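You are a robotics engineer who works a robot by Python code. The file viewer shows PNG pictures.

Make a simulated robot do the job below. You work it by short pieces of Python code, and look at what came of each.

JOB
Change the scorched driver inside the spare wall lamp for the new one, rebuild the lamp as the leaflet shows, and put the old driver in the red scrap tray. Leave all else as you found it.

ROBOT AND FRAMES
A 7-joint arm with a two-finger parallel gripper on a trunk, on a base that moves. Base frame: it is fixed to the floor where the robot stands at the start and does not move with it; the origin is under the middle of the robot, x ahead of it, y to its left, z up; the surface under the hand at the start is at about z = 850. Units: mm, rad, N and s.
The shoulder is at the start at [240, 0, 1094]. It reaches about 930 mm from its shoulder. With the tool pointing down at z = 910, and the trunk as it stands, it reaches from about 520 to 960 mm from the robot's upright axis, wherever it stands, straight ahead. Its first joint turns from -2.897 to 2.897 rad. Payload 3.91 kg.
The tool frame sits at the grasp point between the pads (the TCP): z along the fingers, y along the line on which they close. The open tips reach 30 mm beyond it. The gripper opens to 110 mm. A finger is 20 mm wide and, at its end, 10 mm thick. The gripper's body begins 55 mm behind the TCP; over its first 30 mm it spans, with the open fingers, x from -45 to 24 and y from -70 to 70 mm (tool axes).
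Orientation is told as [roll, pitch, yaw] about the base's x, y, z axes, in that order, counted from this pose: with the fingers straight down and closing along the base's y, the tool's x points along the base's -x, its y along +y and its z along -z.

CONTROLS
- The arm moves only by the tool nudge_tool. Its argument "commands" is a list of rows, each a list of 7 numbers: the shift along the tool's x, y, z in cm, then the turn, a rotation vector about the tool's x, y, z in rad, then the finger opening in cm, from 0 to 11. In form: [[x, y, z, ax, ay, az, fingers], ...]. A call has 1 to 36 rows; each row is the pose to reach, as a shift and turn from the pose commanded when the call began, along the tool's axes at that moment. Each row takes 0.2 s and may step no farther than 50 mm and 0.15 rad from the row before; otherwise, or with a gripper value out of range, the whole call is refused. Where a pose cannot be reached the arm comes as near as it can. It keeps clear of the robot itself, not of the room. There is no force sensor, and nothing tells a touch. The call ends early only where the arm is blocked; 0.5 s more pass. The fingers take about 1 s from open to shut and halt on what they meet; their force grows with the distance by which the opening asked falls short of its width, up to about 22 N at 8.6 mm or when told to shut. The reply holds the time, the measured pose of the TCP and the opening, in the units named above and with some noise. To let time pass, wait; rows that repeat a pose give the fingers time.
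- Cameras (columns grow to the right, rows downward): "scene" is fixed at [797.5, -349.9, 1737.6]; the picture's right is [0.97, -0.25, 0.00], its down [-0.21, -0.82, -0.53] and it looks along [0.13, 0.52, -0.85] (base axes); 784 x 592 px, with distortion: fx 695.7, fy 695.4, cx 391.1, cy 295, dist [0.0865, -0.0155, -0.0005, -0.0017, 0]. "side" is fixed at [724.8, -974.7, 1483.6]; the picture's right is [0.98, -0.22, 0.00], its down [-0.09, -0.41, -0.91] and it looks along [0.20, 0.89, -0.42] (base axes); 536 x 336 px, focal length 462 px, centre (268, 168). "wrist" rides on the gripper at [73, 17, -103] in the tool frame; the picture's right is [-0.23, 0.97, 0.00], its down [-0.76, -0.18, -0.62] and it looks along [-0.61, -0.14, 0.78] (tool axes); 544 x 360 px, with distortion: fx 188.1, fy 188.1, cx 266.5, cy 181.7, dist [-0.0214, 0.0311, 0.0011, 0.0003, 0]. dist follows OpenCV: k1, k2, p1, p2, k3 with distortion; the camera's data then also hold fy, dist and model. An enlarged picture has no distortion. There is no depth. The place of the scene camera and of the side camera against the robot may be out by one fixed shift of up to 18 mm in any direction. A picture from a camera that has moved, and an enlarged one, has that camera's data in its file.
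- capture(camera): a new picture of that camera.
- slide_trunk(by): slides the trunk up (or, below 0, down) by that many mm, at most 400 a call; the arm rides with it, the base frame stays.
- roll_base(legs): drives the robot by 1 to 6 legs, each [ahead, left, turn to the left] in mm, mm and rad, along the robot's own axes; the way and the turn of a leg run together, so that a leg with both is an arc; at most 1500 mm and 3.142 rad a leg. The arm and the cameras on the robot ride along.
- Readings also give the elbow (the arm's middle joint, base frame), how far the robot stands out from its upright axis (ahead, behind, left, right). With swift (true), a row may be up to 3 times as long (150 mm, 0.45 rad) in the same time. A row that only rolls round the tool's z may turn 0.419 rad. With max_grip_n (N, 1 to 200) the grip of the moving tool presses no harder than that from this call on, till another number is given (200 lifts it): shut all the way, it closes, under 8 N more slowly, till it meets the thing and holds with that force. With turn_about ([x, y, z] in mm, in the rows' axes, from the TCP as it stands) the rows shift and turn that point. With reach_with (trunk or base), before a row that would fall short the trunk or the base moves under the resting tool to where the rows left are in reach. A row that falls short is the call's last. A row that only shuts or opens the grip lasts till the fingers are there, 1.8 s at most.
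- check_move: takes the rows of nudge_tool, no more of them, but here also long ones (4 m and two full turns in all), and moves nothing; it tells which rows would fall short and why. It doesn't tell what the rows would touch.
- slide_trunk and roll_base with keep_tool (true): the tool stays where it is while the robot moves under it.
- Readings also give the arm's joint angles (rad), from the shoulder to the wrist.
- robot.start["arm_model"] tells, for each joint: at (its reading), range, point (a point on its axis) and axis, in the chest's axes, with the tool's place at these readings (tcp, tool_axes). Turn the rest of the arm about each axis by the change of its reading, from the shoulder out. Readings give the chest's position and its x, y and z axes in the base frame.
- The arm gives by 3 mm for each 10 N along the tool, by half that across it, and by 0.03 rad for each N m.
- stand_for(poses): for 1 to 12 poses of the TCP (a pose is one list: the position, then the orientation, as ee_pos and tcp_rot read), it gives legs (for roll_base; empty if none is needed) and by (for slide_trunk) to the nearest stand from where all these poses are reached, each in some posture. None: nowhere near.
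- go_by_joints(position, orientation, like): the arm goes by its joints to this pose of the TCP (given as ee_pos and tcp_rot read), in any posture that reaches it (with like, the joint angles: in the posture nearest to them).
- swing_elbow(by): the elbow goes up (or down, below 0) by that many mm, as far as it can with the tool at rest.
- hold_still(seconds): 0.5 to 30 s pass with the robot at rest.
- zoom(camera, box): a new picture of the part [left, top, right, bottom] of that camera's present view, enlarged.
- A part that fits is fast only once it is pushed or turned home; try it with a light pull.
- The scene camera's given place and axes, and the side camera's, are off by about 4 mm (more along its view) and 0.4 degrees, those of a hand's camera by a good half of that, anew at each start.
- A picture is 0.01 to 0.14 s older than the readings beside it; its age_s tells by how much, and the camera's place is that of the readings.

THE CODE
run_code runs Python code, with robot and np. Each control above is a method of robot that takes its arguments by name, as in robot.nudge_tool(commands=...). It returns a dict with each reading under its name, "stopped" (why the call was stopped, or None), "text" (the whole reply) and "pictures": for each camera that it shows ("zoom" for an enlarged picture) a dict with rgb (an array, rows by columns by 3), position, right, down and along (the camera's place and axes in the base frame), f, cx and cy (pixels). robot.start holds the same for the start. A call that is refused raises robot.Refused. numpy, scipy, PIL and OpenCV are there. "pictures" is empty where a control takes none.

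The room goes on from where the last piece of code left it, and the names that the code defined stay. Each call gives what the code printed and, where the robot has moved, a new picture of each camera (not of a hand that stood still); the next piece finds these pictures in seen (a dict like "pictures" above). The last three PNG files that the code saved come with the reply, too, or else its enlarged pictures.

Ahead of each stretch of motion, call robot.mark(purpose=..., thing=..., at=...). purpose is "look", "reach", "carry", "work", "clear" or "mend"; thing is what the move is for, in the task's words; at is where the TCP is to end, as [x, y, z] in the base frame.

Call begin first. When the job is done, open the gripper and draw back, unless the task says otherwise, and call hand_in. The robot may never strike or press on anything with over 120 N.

Request:
begin()

```text
The code runs in /workdir/runs/start0.
clock: 0.0
ee_pos: [570.7, 423.4, 1073.5]
tcp_rot: [-0.001, 0.0, 0.0]
grip_width: 110.0
joint angles: [-1.644, 1.641, 1.161, 1.532, -1.63, -1.983, 0.086]
elbow: [247.5, 358.8, 1133.4]
trunk travel left (down, up): [-609.0, 73.0]
robot x, y, heading: [1.6, -5.3, -0.004]
stands out: [616.0, 340.0, 493.0, 340.0]
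chest position: [139.1, 0.1, 1094.9]
chest axes: [[1.0, 0.0, 0.0], [0.0, 1.0, 0.0], [0.0, 0.0, 1.0]]
at 0 s; pictures: scene, wrist, side
```

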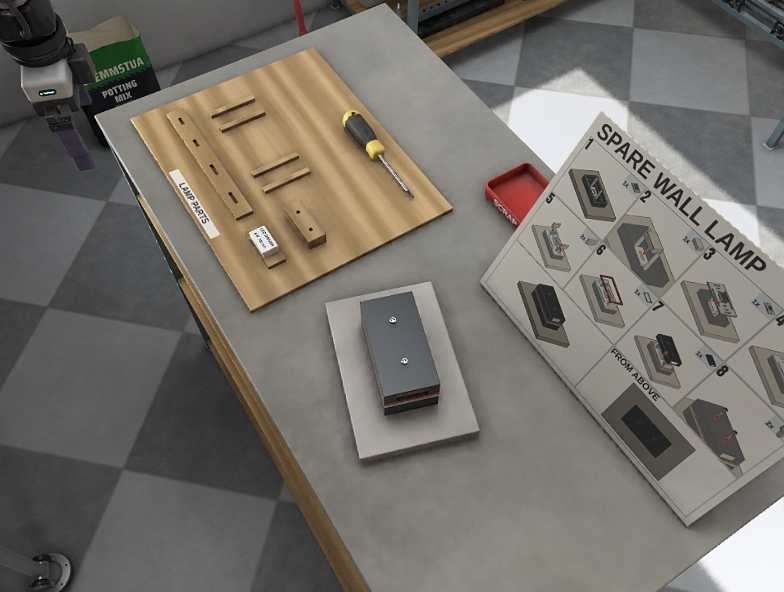

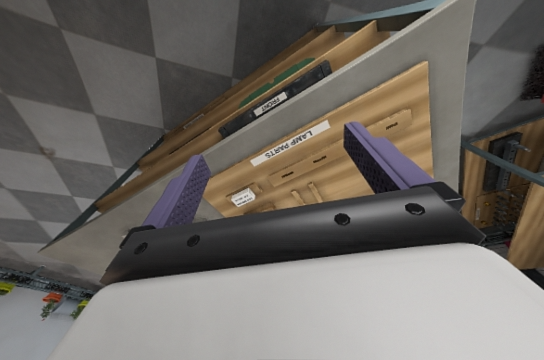

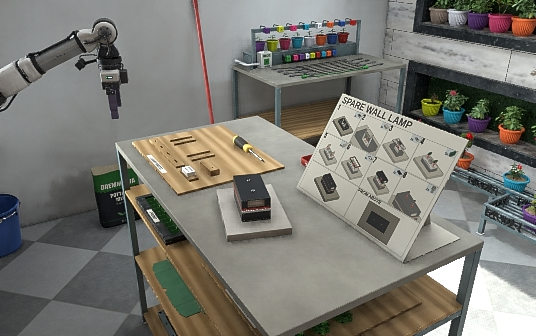

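```python
import numpy as np, cv2
from PIL import Image
print(robot.start.keys())
print(robot.start['arm_model'])
def sv(r,name):
    p=r['pictures']['zoom'] if 'zoom' in r['pictures'] else list(r['pictures'].values())[0]
    Image.fromarray(p['rgb']).save(name)
    print(name,p['rgb'].shape,{k:v for k,v in p.items() if k!='rgb'})
    return p
z1=sv(robot.zoom(camera='scene',box=[480,100,784,340]),'a.png')
z2=sv(robot.zoom(camera='scene',box=[480,280,784,530]),'b.png')
z3=sv(robot.zoom(camera='side',box=[290,85,480,270]),'c.png')
```

```text
dict_keys(['stopped', 'text', 'clock', 'ee_pos', 'tcp_rot', 'grip_width', 'joint angles', 'elbow', 'trunk travel left (down, up)', 'robot x, y, heading', 'stands out', 'chest position', 'chest axes', 'pictures', 'arm_model'])
{'at': [-1.64427, 1.63974, 1.16064, 1.53275, -1.62944, -1.982, 0.08482], 'range': [[-2.86234, 2.86234], [-1.15192, 2.16421], [-2.56563, 2.56563], [0.03491, 2.56563], [-2.86234, 2.86234], [-2.00713, 2.00713], [-3.00197, 3.00197]], 'point': [[100.0, 0.0, 100.0], [100.0, 0.0, 0.0], [92.1, 107.5, 7.4], [106.0, 359.6, 38.8], [207.4, 403.6, 86.8], [430.9, 422.6, 184.8], [431.0, 422.6, 114.8]], 'axis': [[0.0, 0.0, -1.0], [0.9973, 0.0734, 0.0], [-0.0732, 0.9949, 0.0689], [0.3931, 0.0923, -0.9149], [0.9131, 0.0777, 0.4002], [0.0848, -0.9964, 0.0], [0.0006, 0.0001, -1.0]], 'slides': [False, False, False, False, False, False, False], 'tcp': [431.0, 422.6, -20.2], 'tool_axes': [[-1.0, 0.0, -0.0006], [0.0, 1.0, 0.0001], [0.0006, 0.0001, -1.0]]}
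a.png (591, 784, 3) {'position': array([ 797.5, -349.9, 1737.6]), 'right': array([ 0.9683, -0.2497,  0.    ]), 'down': array([-0.2112, -0.8192, -0.5332]), 'along': array([ 0.1331,  0.5163, -0.846 ]), 'f': 1724.2, 'cx': -189.2, 'cy': 479.6, 'age_s': 0.047}
b.png (591, 784, 3) {'position': array([ 797.5, -349.9, 1737.6]), 'right': array([ 0.9683, -0.2497,  0.    ]), 'down': array([-0.2112, -0.8192, -0.5332]), 'along': array([ 0.1331,  0.5163, -0.846 ]), 'f': 1659.8, 'cx': -152.8, 'cy': 35.6, 'age_s': 0.047}
c.png (336, 536, 3) {'position': array([ 724.8, -974.7, 1483.6]), 'right': array([ 0.9758, -0.2187,  0.    ]), 'down': array([-0.0919, -0.4102, -0.9073]), 'along': array([ 0.1984,  0.8854, -0.4204]), 'f': 838.3, 'cx': 55.5, 'cy': 150.7, 'age_s': 0.015}
at 0 s; pictures: a.png, b.png, c.png
```

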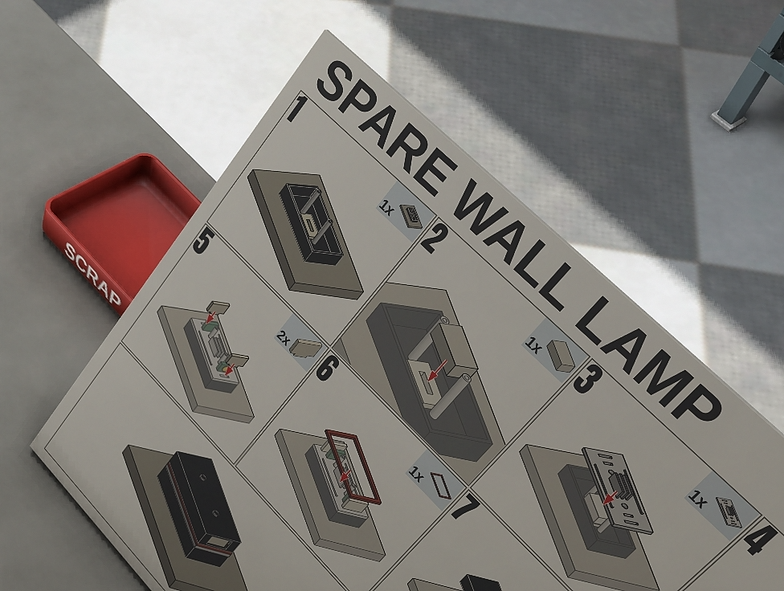

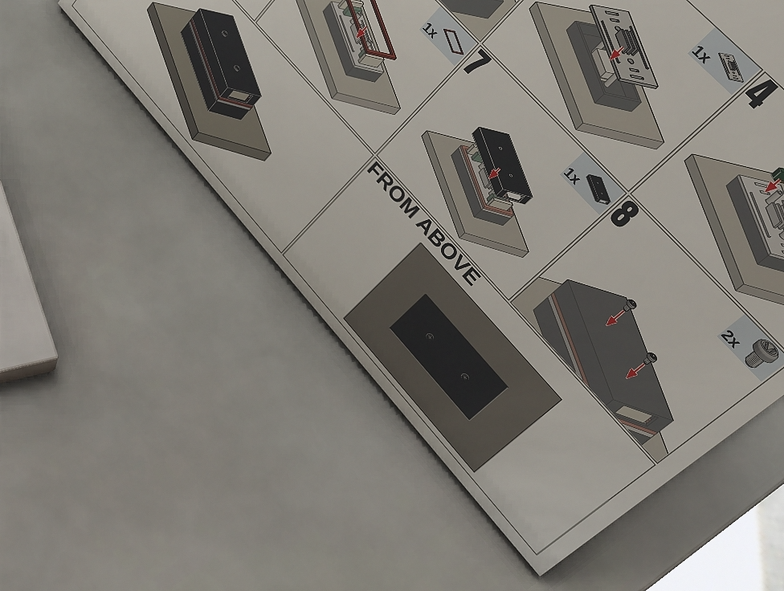

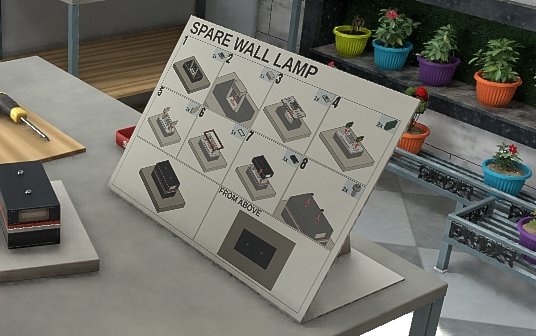

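```python
def zm(cam,cx,cy,w,name):
    asp={'scene':592/784,'side':336/536,'wrist':360/544}[cam]
    h=w*asp
    r=robot.zoom(camera=cam,box=[cx-w/2,cy-h/2,cx+w/2,cy+h/2])
    p=r['pictures']['zoom']
    Image.fromarray(p['rgb']).save(name)
    return p
zm('scene',605,195,130,'a.png')
zm('scene',660,250,130,'b.png')
zm('scene',718,315,130,'c.png');
```

```text
at 0 s; pictures: a.png, b.png, c.png
```

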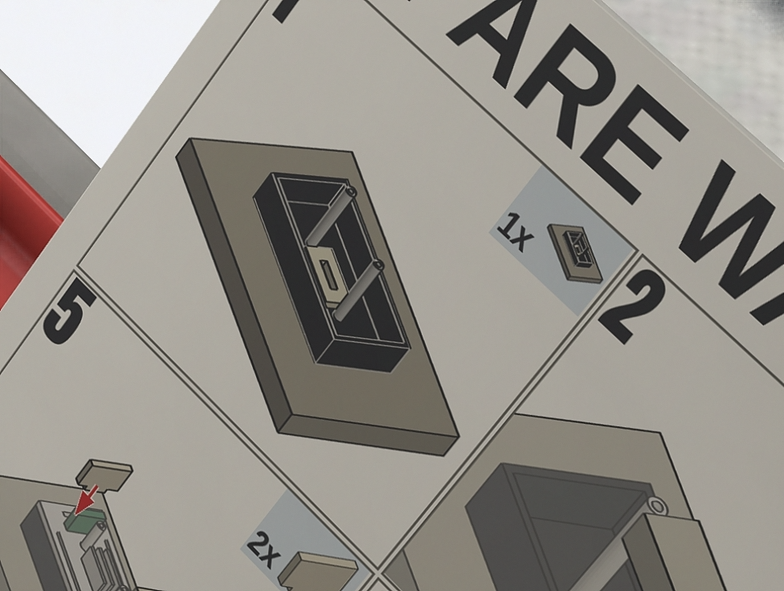

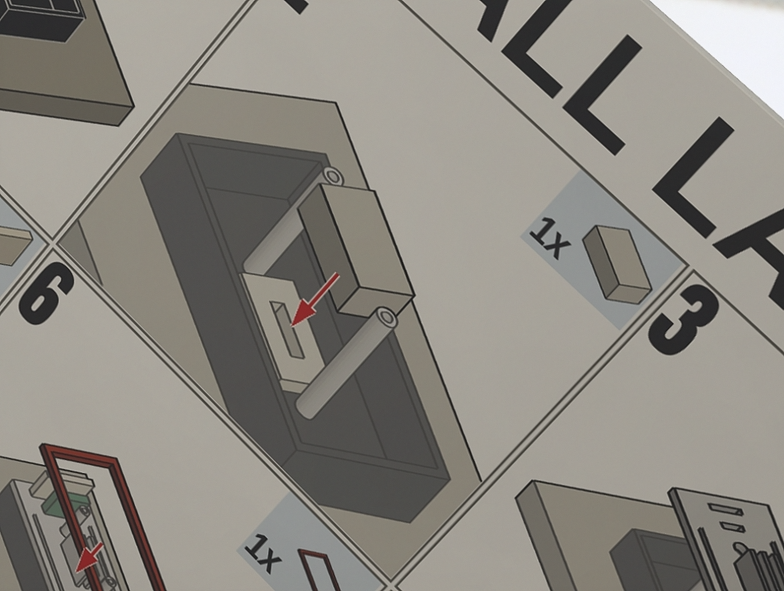

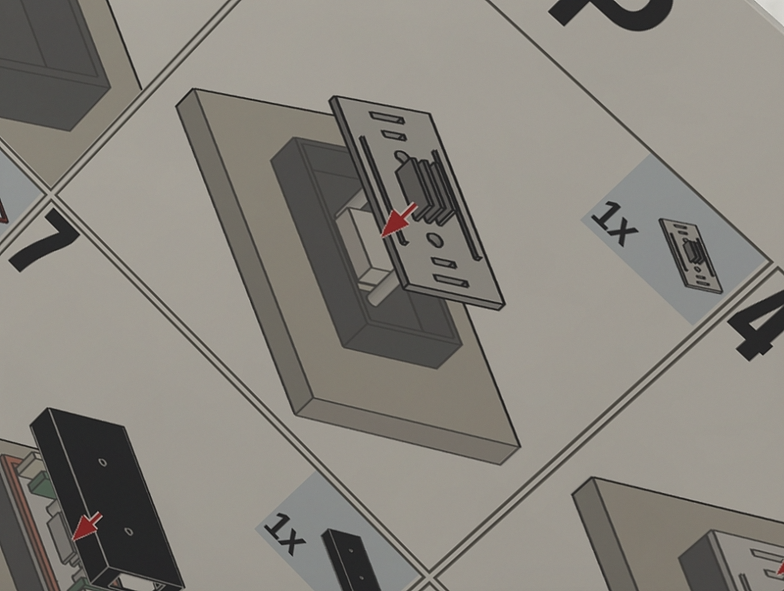

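```python
zm('side',432,160,89,'a.png')
zm('scene',562,245,130,'b.png')
zm('scene',612,300,130,'c.png');
```

```text
at 0 s; pictures: a.png, b.png, c.png
```

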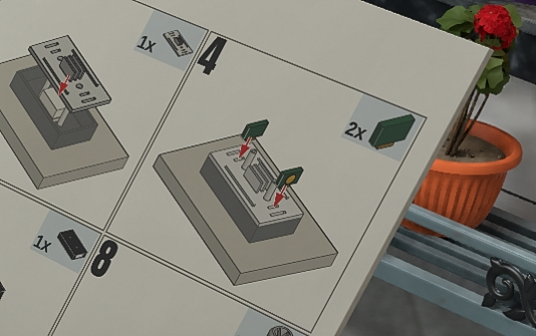

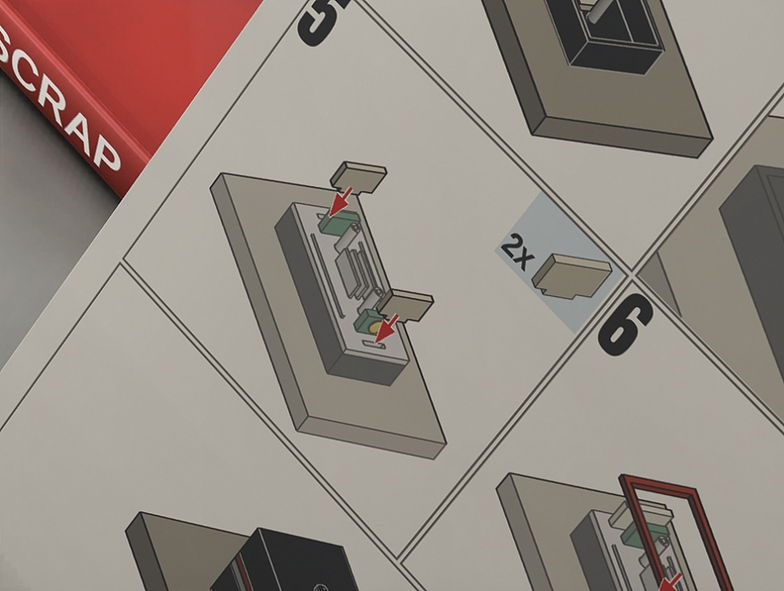

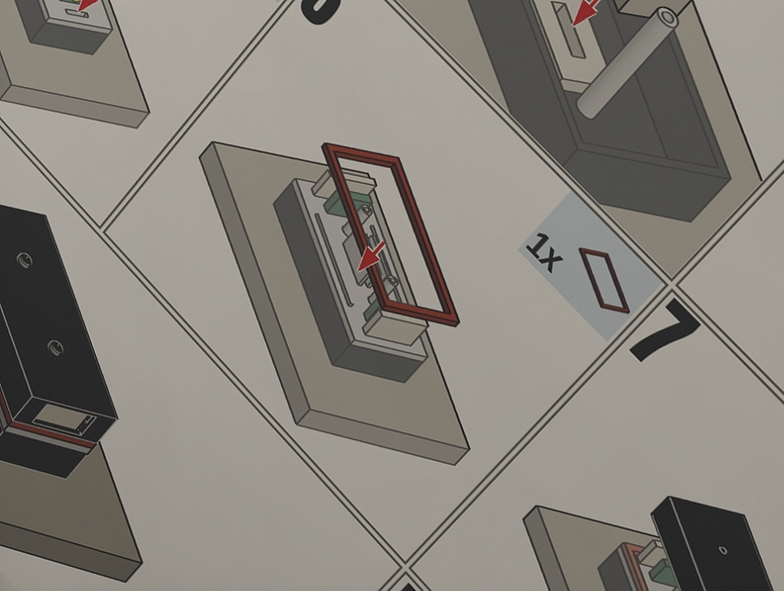

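```python
zm('scene',670,360,130,'a.png')
zm('scene',718,435,130,'b.png')
zm('scene',548,315,130,'c.png');
```

```text
at 0 s; pictures: a.png, b.png, c.png
```

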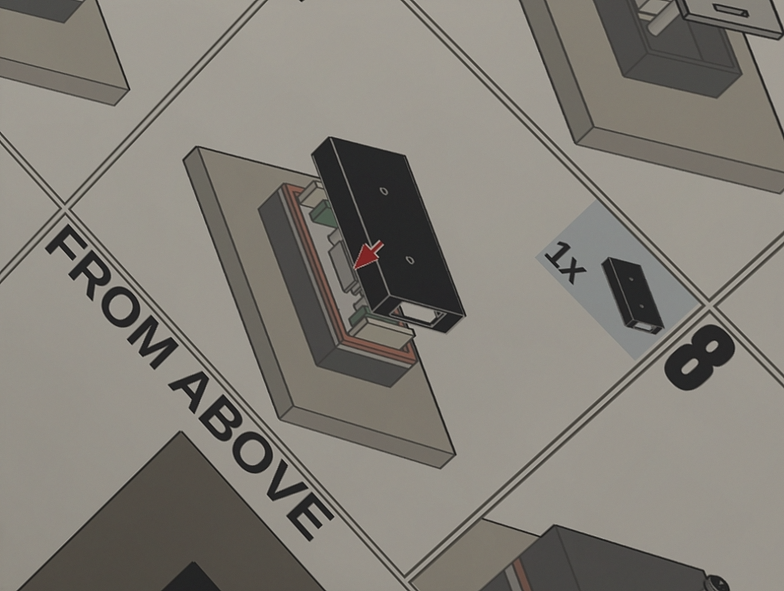

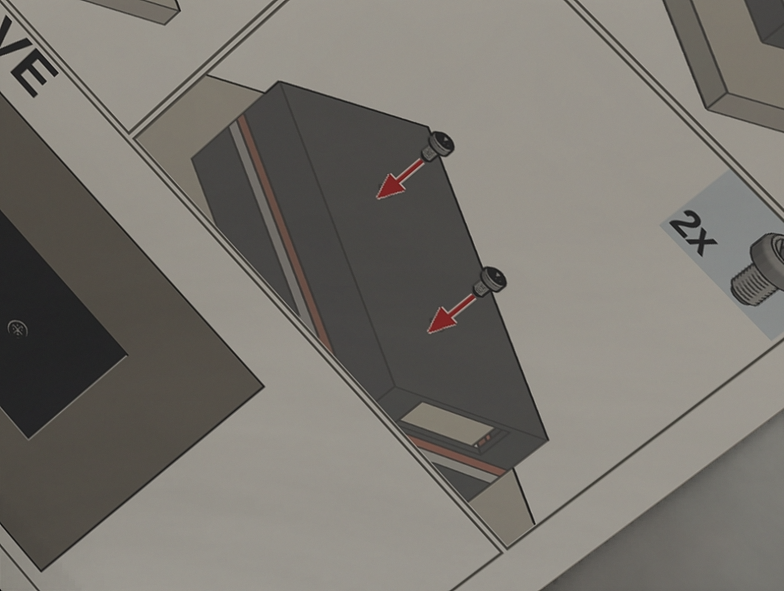

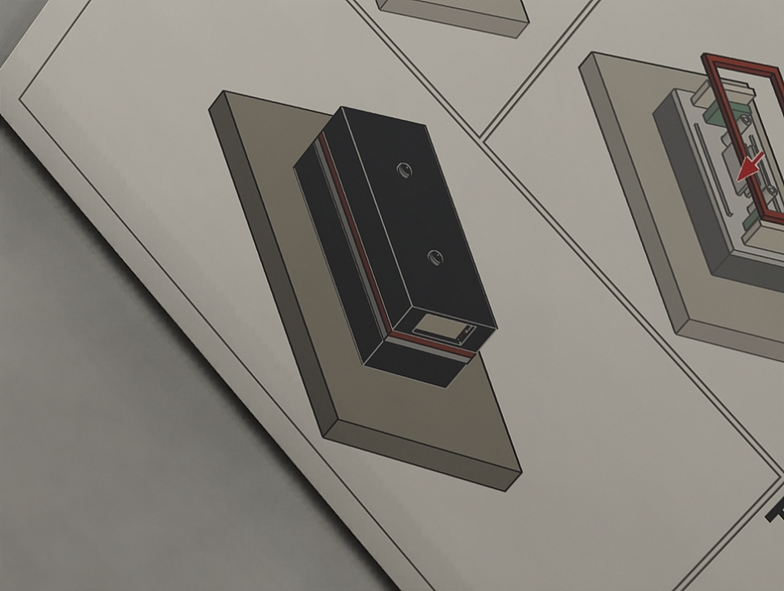

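```python
zm('scene',402,360,200,'a.png')
zm('scene',270,180,260,'b.png')
zm('side',255,202,100,'c.png');
```

```text
at 0 s; pictures: a.png, b.png, c.png
```

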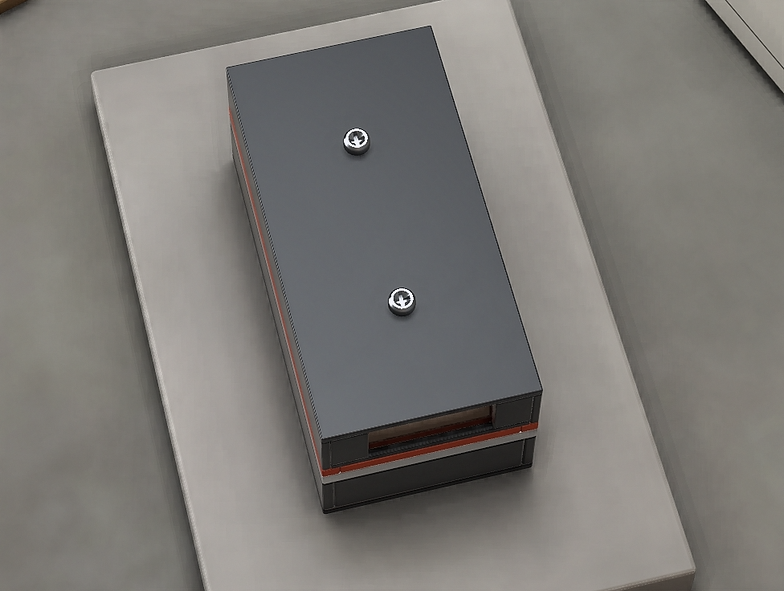

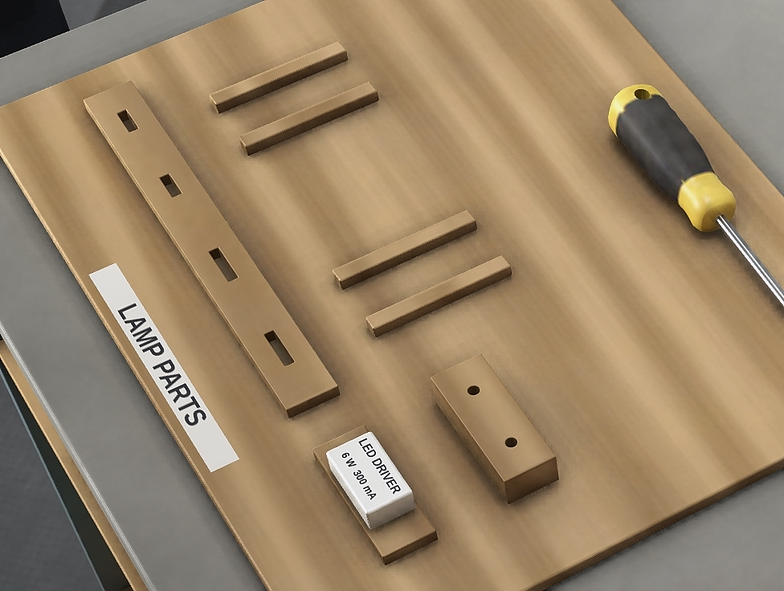

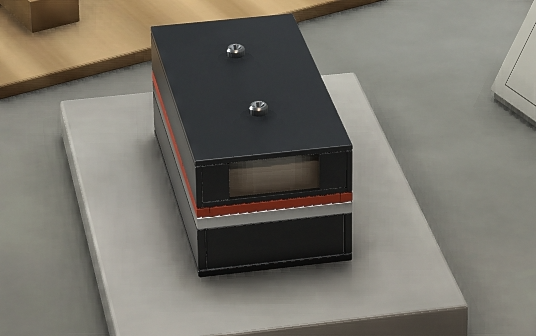

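```python
P={}
def zm(cam,cx,cy,w,name,key=None):
    asp={'scene':592/784,'side':336/536,'wrist':360/544}[cam]
    h=w*asp
    r=robot.zoom(camera=cam,box=[cx-w/2,cy-h/2,cx+w/2,cy+h/2])
    p=r['pictures']['zoom']
    if name: Image.fromarray(p['rgb']).save(name)
    if key: P[key]=p
    return p
def ray(p,u,v):
    d=np.array(p['along'])+np.array(p['right'])*(u-p['cx'])/p['f']+np.array(p['down'])*(v-p['cy'])/p['f']
    return np.array(p['position'],float),d/np.linalg.norm(d)
def onz(p,u,v,z):
    o,d=ray(p,u,v); return o+d*(z-o[2])/d[2]
def proj(p,X):
    X=np.asarray(X,float)-p['position']
    M=np.linalg.inv(np.array([p['right'],p['down'],p['along']]).T)
    c=X@M.T
    return np.stack([p['cx']+p['f']*c[...,0]/c[...,2],p['cy']+p['f']*c[...,1]/c[...,2]],-1)
def tri(*obs):
    A=np.zeros((3,3));b=np.zeros(3);R=[]
    for p,u,v in obs:
        o,d=ray(p,u,v);M=np.eye(3)-np.outer(d,d);A+=M;b+=M@o;R.append((M,o))
    X=np.linalg.solve(A,b)
    return X,[round(float(np.linalg.norm(M@(X-o))),2) for M,o in R]
np.set_printoptions(precision=2,suppress=True,linewidth=150)
zm('scene',380,155,130,'a.png','sd_scene')
zm('side',258,150,89,'b.png','sd_side')
zm('scene',398,340,80,'c.png','screws_scene');
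```

```text
at 0 s; pictures: a.png, b.png, c.png
```

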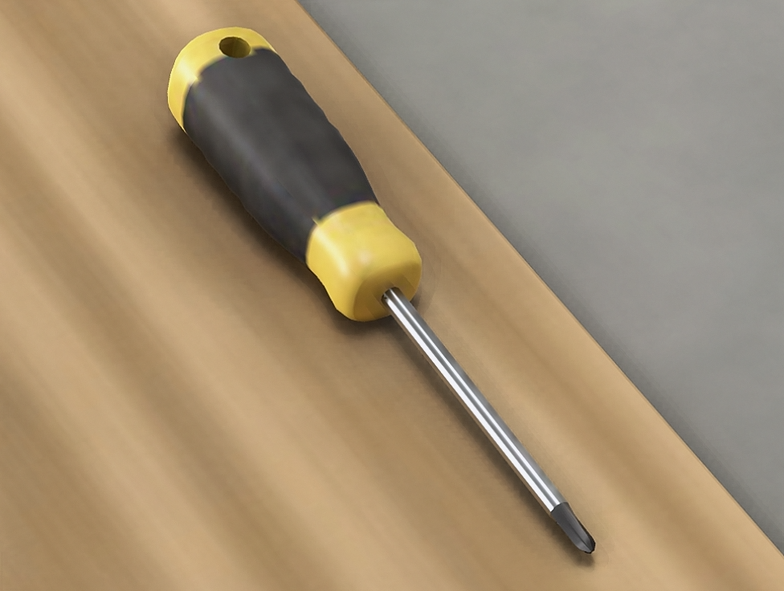

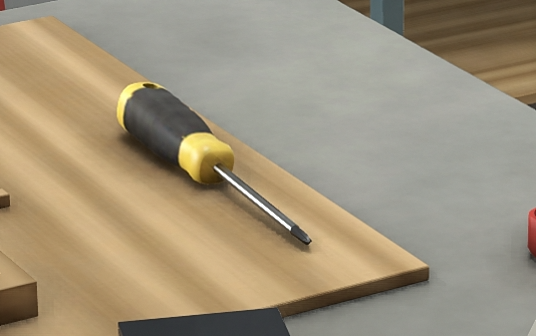

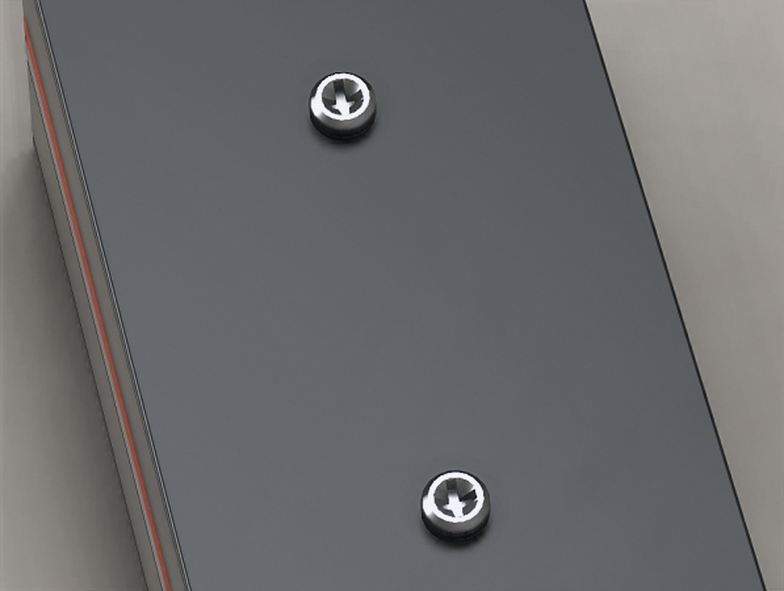

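```python
zm('scene',65,125,130,'a.png','g0_scene')
zm('side',112,95,89,'b.png','g0_side')
zm('wrist',272,180,544,'c.png','g0_wrist');
print({k:v for k,v in P['g0_wrist'].items() if k!='rgb'})
print({k:v for k,v in robot.start['pictures']['wrist'].items() if k!='rgb'})
print({k:v for k,v in robot.start['pictures']['scene'].items() if k!='rgb'})
print(robot.start['text'])
```

```text
{'position': array([ 498. ,  438.8, 1176.9]), 'right': array([0.23, 0.97, 0.  ]), 'down': array([ 0.76, -0.18,  0.62]), 'along': array([ 0.61, -0.14, -0.78]), 'f': 188.4, 'cx': 268.2, 'cy': 181.3, 'age_s': 0.039}
{'position': array([ 498. ,  438.8, 1176.9]), 'right': array([0.23, 0.97, 0.  ]), 'down': array([ 0.76, -0.18,  0.62]), 'along': array([ 0.61, -0.14, -0.78]), 'f': 188.1, 'cx': 266.5, 'cy': 181.7, 'fy': 188.1, 'dist': array([-0.02,  0.03,  0.  ,  0.  ,  0.  ]), 'model': 'radial', 'age_s': 0.039}
{'position': array([ 797.5, -349.9, 1737.6]), 'right': array([ 0.97, -0.25,  0.  ]), 'down': array([-0.21, -0.82, -0.53]), 'along': array([ 0.13,  0.52, -0.85]), 'f': 695.7, 'cx': 391.1, 'cy': 295.0, 'fy': 695.4, 'dist': array([ 0.09, -0.02, -0.  , -0.  ,  0.  ]), 'model': 'radial', 'age_s': 0.047}
clock: 0.0
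ee_pos: [570.7, 423.4, 1073.5]
tcp_rot: [-0.001, 0.0, 0.0]
grip_width: 110.0
joint angles: [-1.644, 1.641, 1.161, 1.532, -1.63, -1.983, 0.086]
elbow: [247.5, 358.8, 1133.4]
trunk travel left (down, up): [-609.0, 73.0]
robot x, y, heading: [1.6, -5.3, -0.004]
stands out: [616.0, 340.0, 493.0, 340.0]
chest position: [139.1, 0.1, 1094.9]
chest axes: [[1.0, 0.0, 0.0], [0.0, 1.0, 0.0], [0.0, 0.0, 1.0]]
at 0 s; pictures: a.png, b.png, c.png
```

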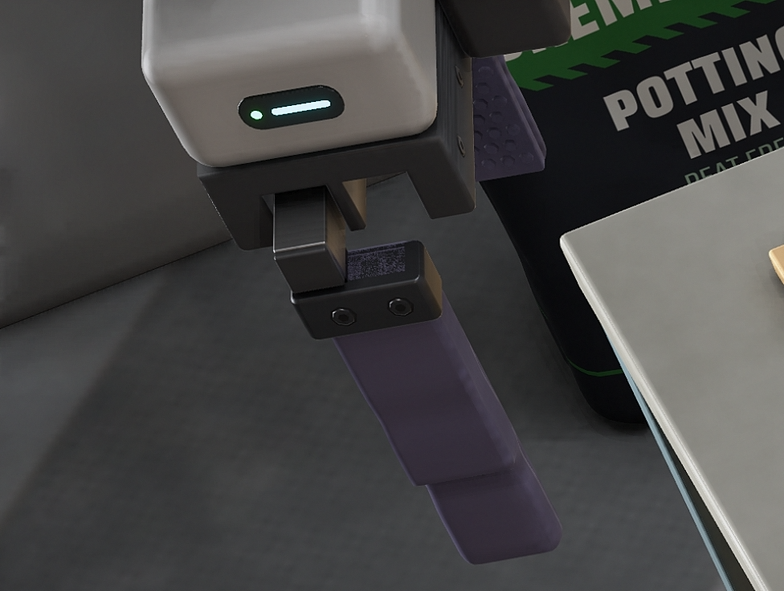

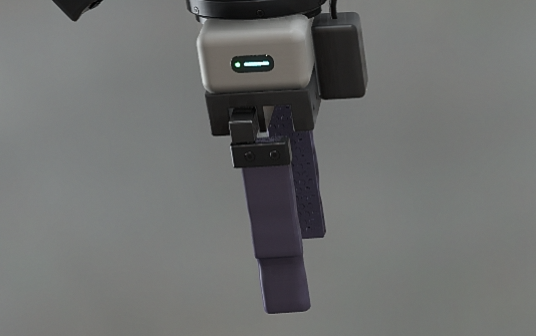

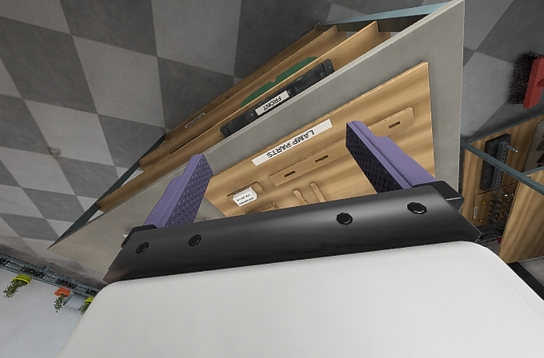

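```python
from scipy.spatial.transform import Rotation as Rot
R0=np.diag([-1.,1,-1])
def Rof(rpy): return Rot.from_euler('xyz',rpy).as_matrix()@R0
st=robot.start
Rt=Rof(st['tcp_rot']);Tt=np.array(st['ee_pos'])
for nm,pt in [('near outer +x',[10,-65,30]),('near outer -x',[-10,-65,30]),('near inner -x',[-10,-55,30]),('far inner -x',[-10,55,30]),('far inner +x',[10,55,30])]:
    X=Tt+Rt@pt
    print(nm,proj(P['g0_scene'],X),proj(P['g0_side'],X),proj(P['g0_wrist'],X))
P['lamp_scene']=zm('scene',402,360,200,None)
P['lamp_side']=zm('side',255,202,100,None)
a,b=P['lamp_scene'],P['lamp_side']
for nm,ua,ub in [('FL',(227,68),(151,27)),('FR',(431,26),(292,14)),('NR',(542,390),(352,146)),('NL',(321,439),(195,162)),('s far',(356,138),(236,47)),('s near',(401,298),(258,105)),('botNL',(324,514),(199,277)),('botNR',(532,467),(352,260)),('baseFL',(91,72),(61,101))]:
    print(nm,*tri((a,*ua),(b,*ub)))
a,b=P['sd_scene'],P['sd_side']
for nm,ua,ub in [('tip',(592,550),(310,242)),('shaft0',(390,294),(217,168)),('hole',(235,46),(149,86))]:
    print(nm,*tri((a,*ua),(b,*ub)))
```

```text
near outer +x [458.83 569.99] [265.53 331.25] [189.37 155.28]
near outer -x [552.91 552.76] [308.91 328.25] [200.3  174.48]
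near inner -x [551.4  519.66] [310.31 321.63] [210.89 172.38]
far inner -x [535.82 178.51] [324.56 254.21] [340.44 146.63]
far inner +x [447.63 193.64] [284.43 256.79] [340.62 122.6 ]
FL [878.4  134.61 943.82] [0.87, 0.87]
FR [950.31 133.41 944.15] [0.9, 0.9]
NR [948.7   -7.44 943.18] [0.46, 0.46]
NL [876.44  -6.1  942.85] [0.49, 0.49]
s far [913.89  94.32 948.22] [0.47, 0.47]
s near [913.03  33.22 947.56] [0.5, 0.5]
botNL [876.77  -6.62 882.71] [0.52, 0.52]
botNR [948.77  -7.9  883.06] [0.49, 0.49]
baseFL [836.02 182.98 882.26] [0.76, 0.76]
tip [1011.47  343.38  878.97] [1.21, 1.21]
shaft0 [979.89 439.98 885.19] [1.8, 1.8]
hole [955.97 523.72 904.91] [2.12, 2.12]
at 0 s; pictures: 023_zoom.png, 024_zoom.png
```

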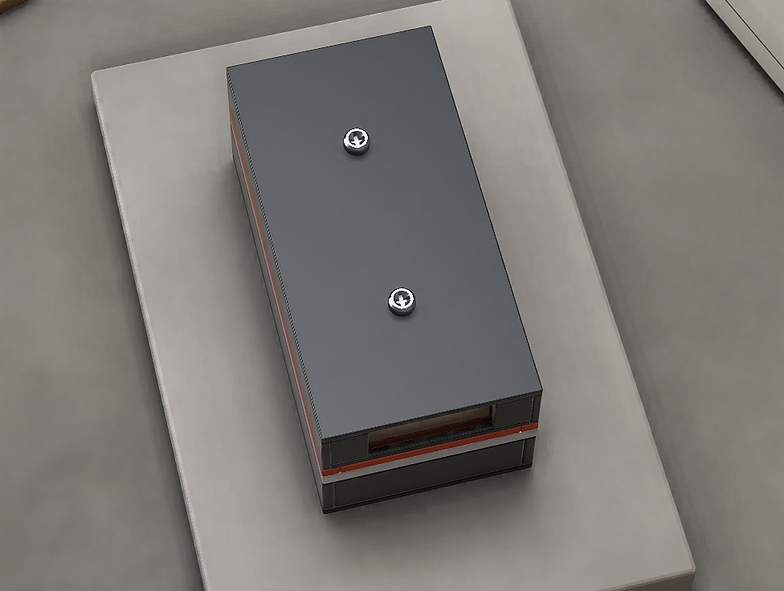

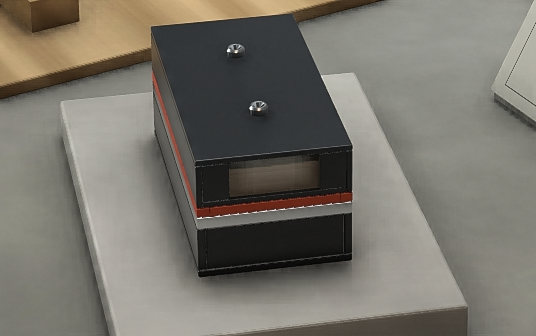

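```python
zm('scene',285,235,130,'a.png','blk_scene')
zm('side',195,165,89,'b.png','blk_side')
zm('scene',215,135,130,'c.png','rk_scene');
```

```text
at 0 s; pictures: a.png, b.png, c.png
```

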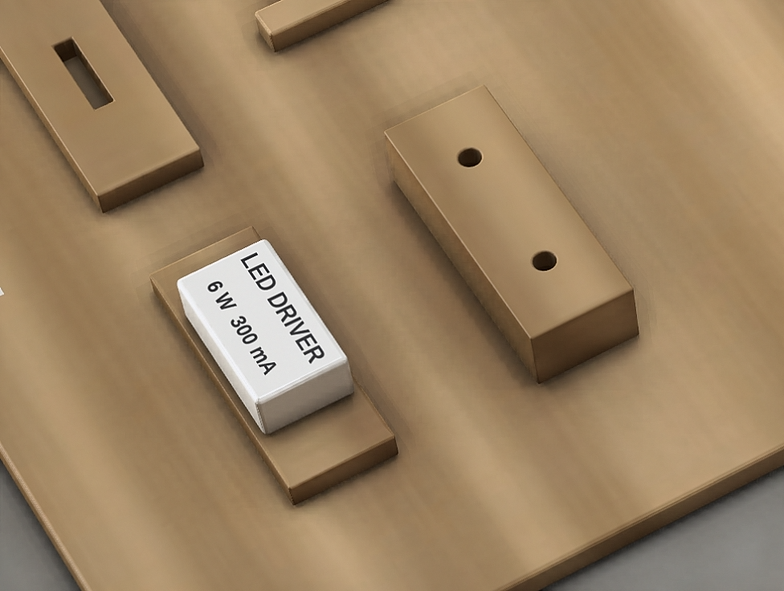

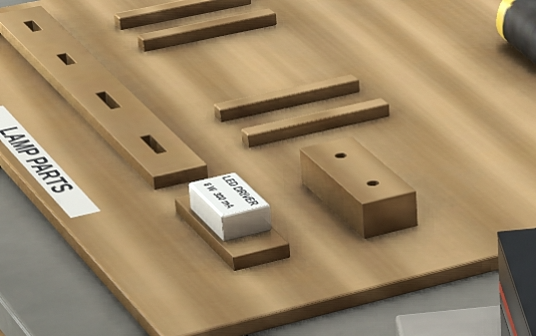

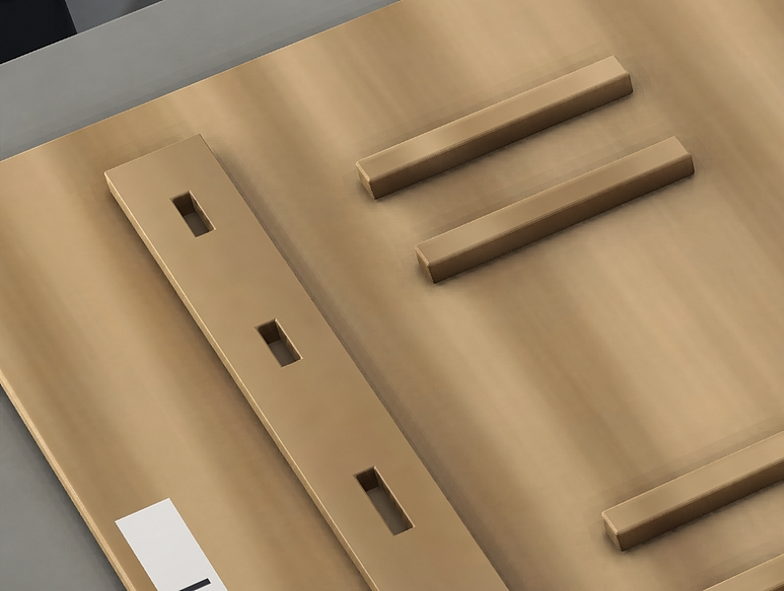

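```python
zm('scene',255,185,130,'a.png','rk2_scene')
zm('side',160,150,89,'b.png','rk_side')
zm('scene',520,195,130,'c.png','tray_scene');
```

```text
at 0 s; pictures: a.png, b.png, c.png
```

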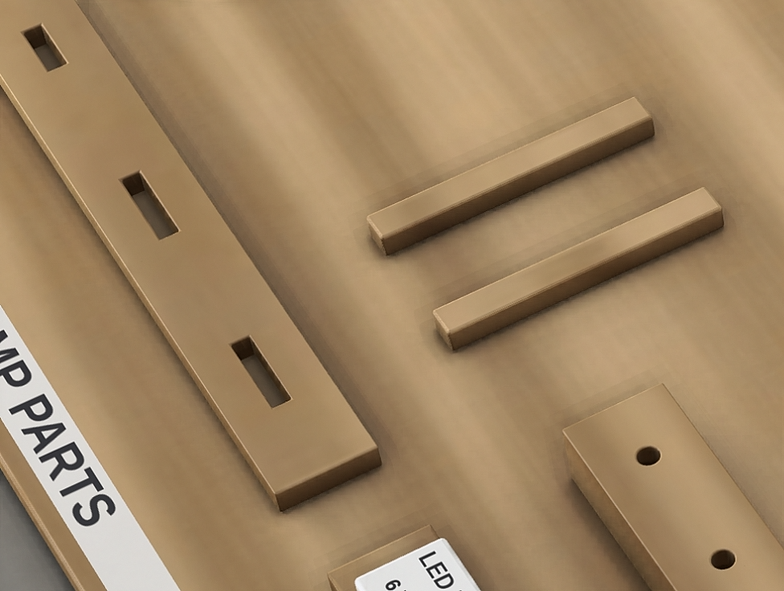

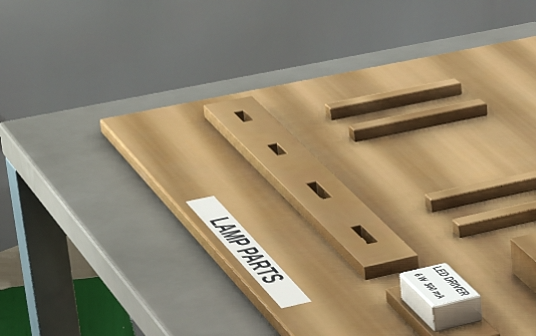

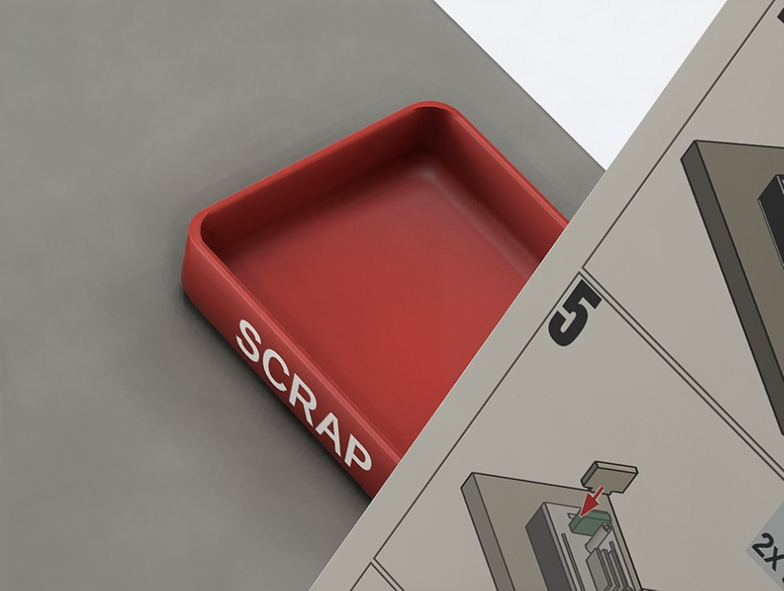

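```python
from scipy.optimize import least_squares
# undistorted copies of full start pictures
def undist_pt(p,u,v):
    if 'dist' in p:
        K=np.array([[p['f'],0,p['cx']],[0,p.get('fy',p['f']),p['cy']],[0,0,1]])
        n=cv2.undistortPoints(np.array([[[u,v]]],float),K,np.array(p['dist'],float))[0,0]
        return n
    return np.array([(u-p['cx'])/p['f'],(v-p['cy'])/p['f']])
P['scene0']=robot.start['pictures']['scene'];P['side0']=robot.start['pictures']['side'];P['wrist0']=robot.start['pictures']['wrist']
def camof(key):
    for c in('scene','side','wrist'):
        if c in key: return c
CAL={c:np.zeros(6) for c in('scene','side','wrist')}   # shift (cam axes, mm), rot (cam axes)
def ortho(M):
    U,S,Vt=np.linalg.svd(M);return U@Vt
def campose(key,cal=None):
    p=P[key];c=(cal or CAL)[camof(key)]
    M=ortho(np.array([p['right'],p['down'],p['along']]).T)
    return np.array(p['position'],float)+M@c[:3], M@Rot.from_rotvec(c[3:]).as_matrix()
def ray(key,u,v,cal=None):
    o,M=campose(key,cal);n=undist_pt(P[key],u,v);d=M@np.array([n[0],n[1],1]);return o,d/np.linalg.norm(d)
def onz(key,u,v,z):
    o,d=ray(key,u,v);return o+d*(z-o[2])/d[2]
def proj(key,X):
    o,M=campose(key);p=P[key];c=(np.asarray(X,float)-o)@M
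    x,y=c[...,0]/c[...,2],c[...,1]/c[...,2]
    if 'dist' in p:
        k1,k2,p1,p2,k3=p['dist'];r2=x*x+y*y;s=1+k1*r2+k2*r2*r2
        x,y=x*s+2*p1*x*y+p2*(r2+2*x*x),y*s+p1*(r2+2*y*y)+2*p2*x*y
    return np.stack([p['cx']+p['f']*x,p['cy']+p['f']*y],-1)
def tri(*obs):
    A=np.zeros((3,3));b=np.zeros(3);R=[]
    for k,u,v in obs:
        o,d=ray(k,u,v);M=np.eye(3)-np.outer(d,d);A+=M;b+=M@o;R.append((M,o))
    X=np.linalg.solve(A,b)
    return X,[round(float(np.linalg.norm(M@(X-o))),2) for M,o in R]
OBS={}
def ob(name,*o): OBS.setdefault(name,[]).extend(o)
for nm,ua,ub in [('FL',(227,68),(151,27)),('FR',(431,26),(292,14)),('NR',(542,390),(352,146)),('NL',(321,439),(195,162)),('sF',(356,138),(236,47)),('sN',(401,298),(258,105)),('botNL',(324,514),(199,277)),('botNR',(532,467),(352,260)),('baseFL',(91,72),(61,101))]:
    ob(nm,('lamp_scene',*ua),('lamp_side',*ub))
ob('sd_tip',('sd_scene',592,550),('sd_side',310,242));ob('sd_sh0',('sd_scene',390,294),('sd_side',217,168));ob('sd_hole',('sd_scene',235,46),('sd_side',149,86))
ob('holeF',('blk_scene',469.5,157.5),('blk_side',340.5,155.5));ob('holeN',('blk_scene',544.5,260.5),('blk_side',372.5,183.5))
ob('blkNL',('blk_scene',532,338),('blk_side',363,204));ob('blkNR',('blk_scene',634,289),('blk_side',416,192));ob('blkNLb',('blk_scene',538,383),('blk_side',365,238))
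ob('dhNL',('blk_scene',290,488),('blk_side',234,257));ob('dhNR',('blk_scene',396,437),('blk_side',289,244));ob('dhNLb',('blk_scene',294,505),('blk_side',235,270))
ob('drvNL',('blk_scene',257,403),('blk_side',222,217));ob('drvNR',('blk_scene',349,360),('blk_side',270,206));ob('drvFL',('blk_scene',177,279),('blk_side',189,182));ob('drvFR',('blk_scene',266,238),('blk_side',235,172))
ob('rkNL',('blk_scene',99,196),('blk_side',154,176));ob('rkNR',('blk_scene',201,150),('blk_side',207,165))
ob('rkFL',('rk_scene',105,172),('rk_side',204,104));ob('rkFR',('rk_scene',200,134),('rk_side',252,96))
ob('r1L',('rk_scene',372,181),('rk_side',330,110));ob('r1R',('rk_scene',630,74),('rk_side',461,85))
ob('r2L',('rk_scene',431,265),('rk_side',354,132));ob('r2R',('rk_scene',691,156),('rk_side',486,105))
ob('r3L',('rk2_scene',383,237),('blk_side',220,111));ob('r3R',('rk2_scene',652,118),('blk_side',359,83))
ob('r4L',('rk2_scene',451,333),('blk_side',247,136));ob('r4R',('rk2_scene',722,209),('blk_side',389,106))
ob('tabFL',('g0_scene',561,237),('rk_side',0,124))
KN=[]  # known world points: (key,u,v,X,sigma_mm)
for pt,ua,ub in [([10,-65,30],(468,566),(265,314)),([-10,-65,30],(561,549),(310,311)),([-10,55,30],(546,170),(326,237))]:
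    X=Tt+Rt@pt;KN.append(('g0_scene',*ua,X,1.));KN.append(('g0_side',*ub,X,1.))
LM={}
def bundle(verbose=True):
    names=[n for n in OBS if len(OBS[n])>=2]
    X0=np.array([tri(*OBS[n])[0] for n in names])
    cs=('scene','side','wrist')
    NP={n:[undist_pt(P[k],u,v) for k,u,v in OBS[n]] for n in names}
    keys=set(k for n in names for k,u,v in OBS[n])|set(k[0] for k in KN)
    def res(x):
        cal={c:x[6*i:6*i+6] for i,c in enumerate(cs)};sh=x[18:21]
        CP={k:campose(k,cal) for k in keys}
        r=[]
        for i,c in enumerate(cs):
            if c=='wrist': r+=list(cal[c][:3]/1.5)+list(cal[c][3:]/0.003)
            else:
                M=campose(c+'0',{c:np.zeros(6)})[1]
                r+=list((cal[c][:3]-M.T@sh)/[2.5,2.5,4])+list(cal[c][3:]/0.005)
        r+=list(sh/10)
        X=x[21:].reshape(-1,3)
        for n,Xn in zip(names,X):
            for (k,u,v),nn in zip(OBS[n],NP[n]):
                o,M=CP[k];c=(Xn-o)@M
                sig=np.hypot(1.0*c[2]/P[k]['f'],0.5 if camof(k)=='wrist' else 0.1)
                r+=list((c[:2]-nn*c[2])/sig)
        for k,u,v,Xn,s in KN:
            o,M=CP[k];c=(Xn-o)@M;nn=undist_pt(P[k],u,v);r+=list((c[:2]-nn*c[2])/s)
        return np.array(r)
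    x0=np.concatenate([CAL[c] for c in cs]+[np.zeros(3),X0.ravel()])
    s=least_squares(res,x0,loss='soft_l1',x_scale=np.array([1,1,1,.002,.002,.002]*3+[1]*(len(x0)-18)))
    for i,c in enumerate(cs): CAL[c]=s.x[6*i:6*i+6]
    for n,Xn in zip(names,s.x[21:].reshape(-1,3)): LM[n]=Xn
    if verbose:
        for c in cs: print(c,CAL[c][:3],CAL[c][3:]*1000)
        print('shift',s.x[18:21],'cost',s.cost)
bundle()
for n in OBS: print(n,*tri(*OBS[n]))
```

```text
scene [-3.77 -1.67 10.37] [ 0.78 -1.78 -4.26]
side [-4.47  4.66  7.56] [-2.15  1.13  0.14]
wrist [-0. -0.  0.] [ 0.  0. -0.]
shift [-2.52  6.55 -7.25] cost 5.717982737971433
FL [876.48 146.67 930.28] [0.03, 0.03]
FR [949.03 146.1  930.2 ] [0.06, 0.06]
NR [947.56   3.88 929.71] [0.01, 0.01]
NL [874.71   4.7  929.75] [0.05, 0.05]
sF [912.32 106.29 934.65] [0.27, 0.27]
sN [911.53  44.62 934.19] [0.06, 0.06]
botNL [875.09   4.27 869.08] [0.1, 0.1]
botNR [947.7    3.49 869.03] [0.05, 0.05]
baseFL [833.73 195.2  868.28] [0.2, 0.2]
sd_tip [1010.73  359.31  863.17] [0.17, 0.17]
sd_sh0 [978.72 456.94 869.22] [0.14, 0.14]
sd_hole [954.45 541.66 888.9 ] [0.21, 0.21]
holeF [825.2  363.04 877.69] [0.06, 0.06]
holeN [837.75 325.44 877.35] [0.04, 0.04]
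blkNL [830.22 301.94 877.4 ] [0.05, 0.05]
blkNR [858.19 311.18 876.97] [0.01, 0.01]
blkNLb [830.03 301.74 858.47] [0.24, 0.24]
dhNL [763.53 279.73 865.67] [0.1, 0.1]
dhNR [791.54 288.92 865.39] [0.18, 0.18]
dhNLb [763.47 279.37 858.69] [0.13, 0.13]
drvNL [759.93 297.09 879.79] [0.01, 0.01]
drvNR [784.24 304.6  879.83] [0.07, 0.07]
drvFL [746.14 339.44 881.16] [0.0, 0.0]
drvFR [769.91 347.2  880.89] [0.09, 0.09]
rkNL [729.31 383.36 866.44] [0.02, 0.02]
rkNR [757.29 392.72 865.81] [0.07, 0.07]
rkFL [645.43 638.59 867.  ] [0.13, 0.13]
rkFR [673.38 648.93 865.82] [0.21, 0.21]
r1L [719.09 619.32 864.16] [0.29, 0.29]
r1R [798.31 645.99 863.49] [0.1, 0.1]
r2L [731.61 581.91 863.64] [0.21, 0.21]
r2R [810.44 606.56 864.43] [0.02, 0.02]
r3L [768.85 467.43 864.2 ] [0.16, 0.16]
r3R [848.26 494.33 862.62] [0.14, 0.14]
r4L [781.27 428.52 864.71] [0.55, 0.55]
r4R [860.8  455.29 863.65] [0.09, 0.09]
tabFL [522.51 683.41 847.37] [0.05, 0.05]
at 0 s; pictures: none, as the robot has not moved
```

```python
for nm,uv in [('tray FL',(188,218)),('tray FR',(436,95)),('tray L2',(392,462))]: print(nm,onz('tray_scene',*uv,872))
print('tray bottom FL',onz('tray_scene',182,290,850))
for nm,ua,ub in [('leaf BL',(481,283),(297,187)),('leaf TL',(601,112),(343,93)),('leaf BR',(688,526),(403,262))]:
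    print(nm,*tri(('scene0',*ua),('side0',*ub)))
for nm,uv,z in [('tabFR',(384,4),850),('tab near',(372,591),850),('board FL',(130,119),858),('board FR',(314,47),858),('board NR',(453,208),858),('board NL',(252,308),858),('base FR',(431,281),868),('base NR',(479,431),868),('base NL',(360,459),868)]:
    print(nm,onz('scene0',*uv,z))
AM=robot.start['arm_model']
q0=np.array(AM['at']);AX=np.array(AM['axis']);AX/=np.linalg.norm(AX,axis=1)[:,None];PT=np.array(AM['point']);RNG=np.array(AM['range'])
TCP0=np.array(AM['tcp']);RT0=np.array(AM['tool_axes']).T
def fk(q,full=False):
    R=np.eye(3);t=np.zeros(3);pts=[];axs=[]
    for i in range(7):
        pts.append(R@PT[i]+t);axs.append(R@AX[i])
        Ri=Rot.from_rotvec(AX[i]*(q[i]-q0[i])).as_matrix()
        t=t+R@(PT[i]-Ri@PT[i]);R=R@Ri
    if full: return R@TCP0+t,R@RT0,np.array(pts),np.array(axs)
    return R@TCP0+t,R@RT0
p,R,pts,axs=fk(np.zeros(7),True);print(p,R,pts,axs,sep='\n')
```

```text
tray FL [1130.73  354.16  872.  ]
tray FR [1210.75  379.8   872.  ]
tray L2 [1155.63  262.32  872.  ]
tray bottom FL [1129.6   347.84  850.  ]
leaf BL [1066.84  178.68  858.18] [0.02, 0.02]
leaf TL [1208.37  228.37 1116.32] [0.77, 0.77]
leaf BR [1198.75 -215.1   854.76] [0.18, 0.18]
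tabFR [1087.33  864.26  850.  ]
tab near [ 811.   -194.29  850.  ]
board FL [582.79 649.62 858.  ]
board FR [926.22 761.95 858.  ]
board NR [1068.16  327.02  858.  ]
board NL [729.08 219.01 858.  ]
base FR [993.08 194.34 868.  ]
base NR [989.19 -45.68 868.  ]
base NL [831.02 -44.19 868.  ]
[  99.98   -0.05 -925.01]
[[-1.  0.  0.]
 [ 0.  1.  0.]
 [-0.  0. -1.]]
[[ 100.      0.    100.  ]
 [ 100.      0.      0.  ]
 [  99.96   -0.01 -108.04]
 [ 135.25   -0.02 -360.01]
 [  99.95   -0.03 -475.23]
 [  99.99   -0.04 -720.01]
 [ 100.05   -0.04 -790.01]]
[[ 0.  0. -1.]
 [-0. -1.  0.]
 [ 0. -0. -1.]
 [ 0. -1.  0.]
 [ 0.  0. -1.]
 [ 0. -1. -0.]
 [ 0.  0. -1.]]
at 0 s; pictures: none, as the robot has not moved
```

```python
def rectify(key,O,ex,ey,xr,yr,s=5,grid=10):
    xs=np.arange(xr[0],xr[1],1/s);ys=np.arange(yr[1],yr[0],-1/s)
    X=np.asarray(O)[None,None]+xs[None,:,None]*np.asarray(ex)+ys[:,None,None]*np.asarray(ey)
    uv=proj(key,X).astype(np.float32)
    im=cv2.remap(P[key]['rgb'],uv[...,0],uv[...,1],cv2.INTER_CUBIC).copy()
    if grid:
        for x in np.arange(np.ceil(xr[0]/grid)*grid,xr[1],grid):
            u=int(round((x-xr[0])*s));cv2.line(im,(u,0),(u,6),(0,255,0),1);cv2.putText(im,'%g'%x,(u-8,18),0,0.35,(0,255,0),1)
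            for y in np.arange(np.ceil(yr[0]/grid)*grid,yr[1],grid):
                v=int(round((yr[1]-y)*s));cv2.circle(im,(u,v),1,(0,255,0),-1)
        for y in np.arange(np.ceil(yr[0]/grid)*grid,yr[1],grid):
            v=int(round((yr[1]-y)*s));cv2.putText(im,'%g'%y,(2,v+4),0,0.35,(0,255,0),1)
    return im
def unit(v): v=np.asarray(v,float);return v/np.linalg.norm(v)
a=unit(LM['sd_sh0']-LM['sd_tip']);print(a)
ims=[]
for k in('sd_scene','sd_side'):
    o,M=campose(k);n=unit(np.cross(a,LM['sd_sh0']-o))
    ims.append(rectify(k,LM['sd_tip'],a,n,(-10,220),(-25,25),s=5))
Image.fromarray(np.vstack(ims)).save('a.png')
for i in range(5):
    r=robot.capture(camera='wrist');print(r.get('ee_pos'),r.get('tcp_rot'),r['pictures']['wrist']['position'],r['pictures']['wrist']['along']*100,r.get('clock'))
print(r.keys());print(r['text'])
print(onz('scene0',55,570,20))
```

```text
[-0.31  0.95  0.06]
None None [ 498.   438.8 1176.9] [ 60.81 -14.06 -78.13] None
None None [ 498.   438.8 1176.9] [ 60.81 -14.06 -78.13] None
None None [ 498.   438.8 1176.9] [ 60.81 -14.06 -78.13] None
None None [ 498.   438.8 1176.9] [ 60.81 -14.06 -78.13] None
None None [ 498.   438.8 1176.9] [ 60.81 -14.06 -78.13] None
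dict_keys(['stopped', 'text', 'taken', 'pictures'])
taken
[142.09 174.36  20.  ]
at 0 s; pictures: a.png
```

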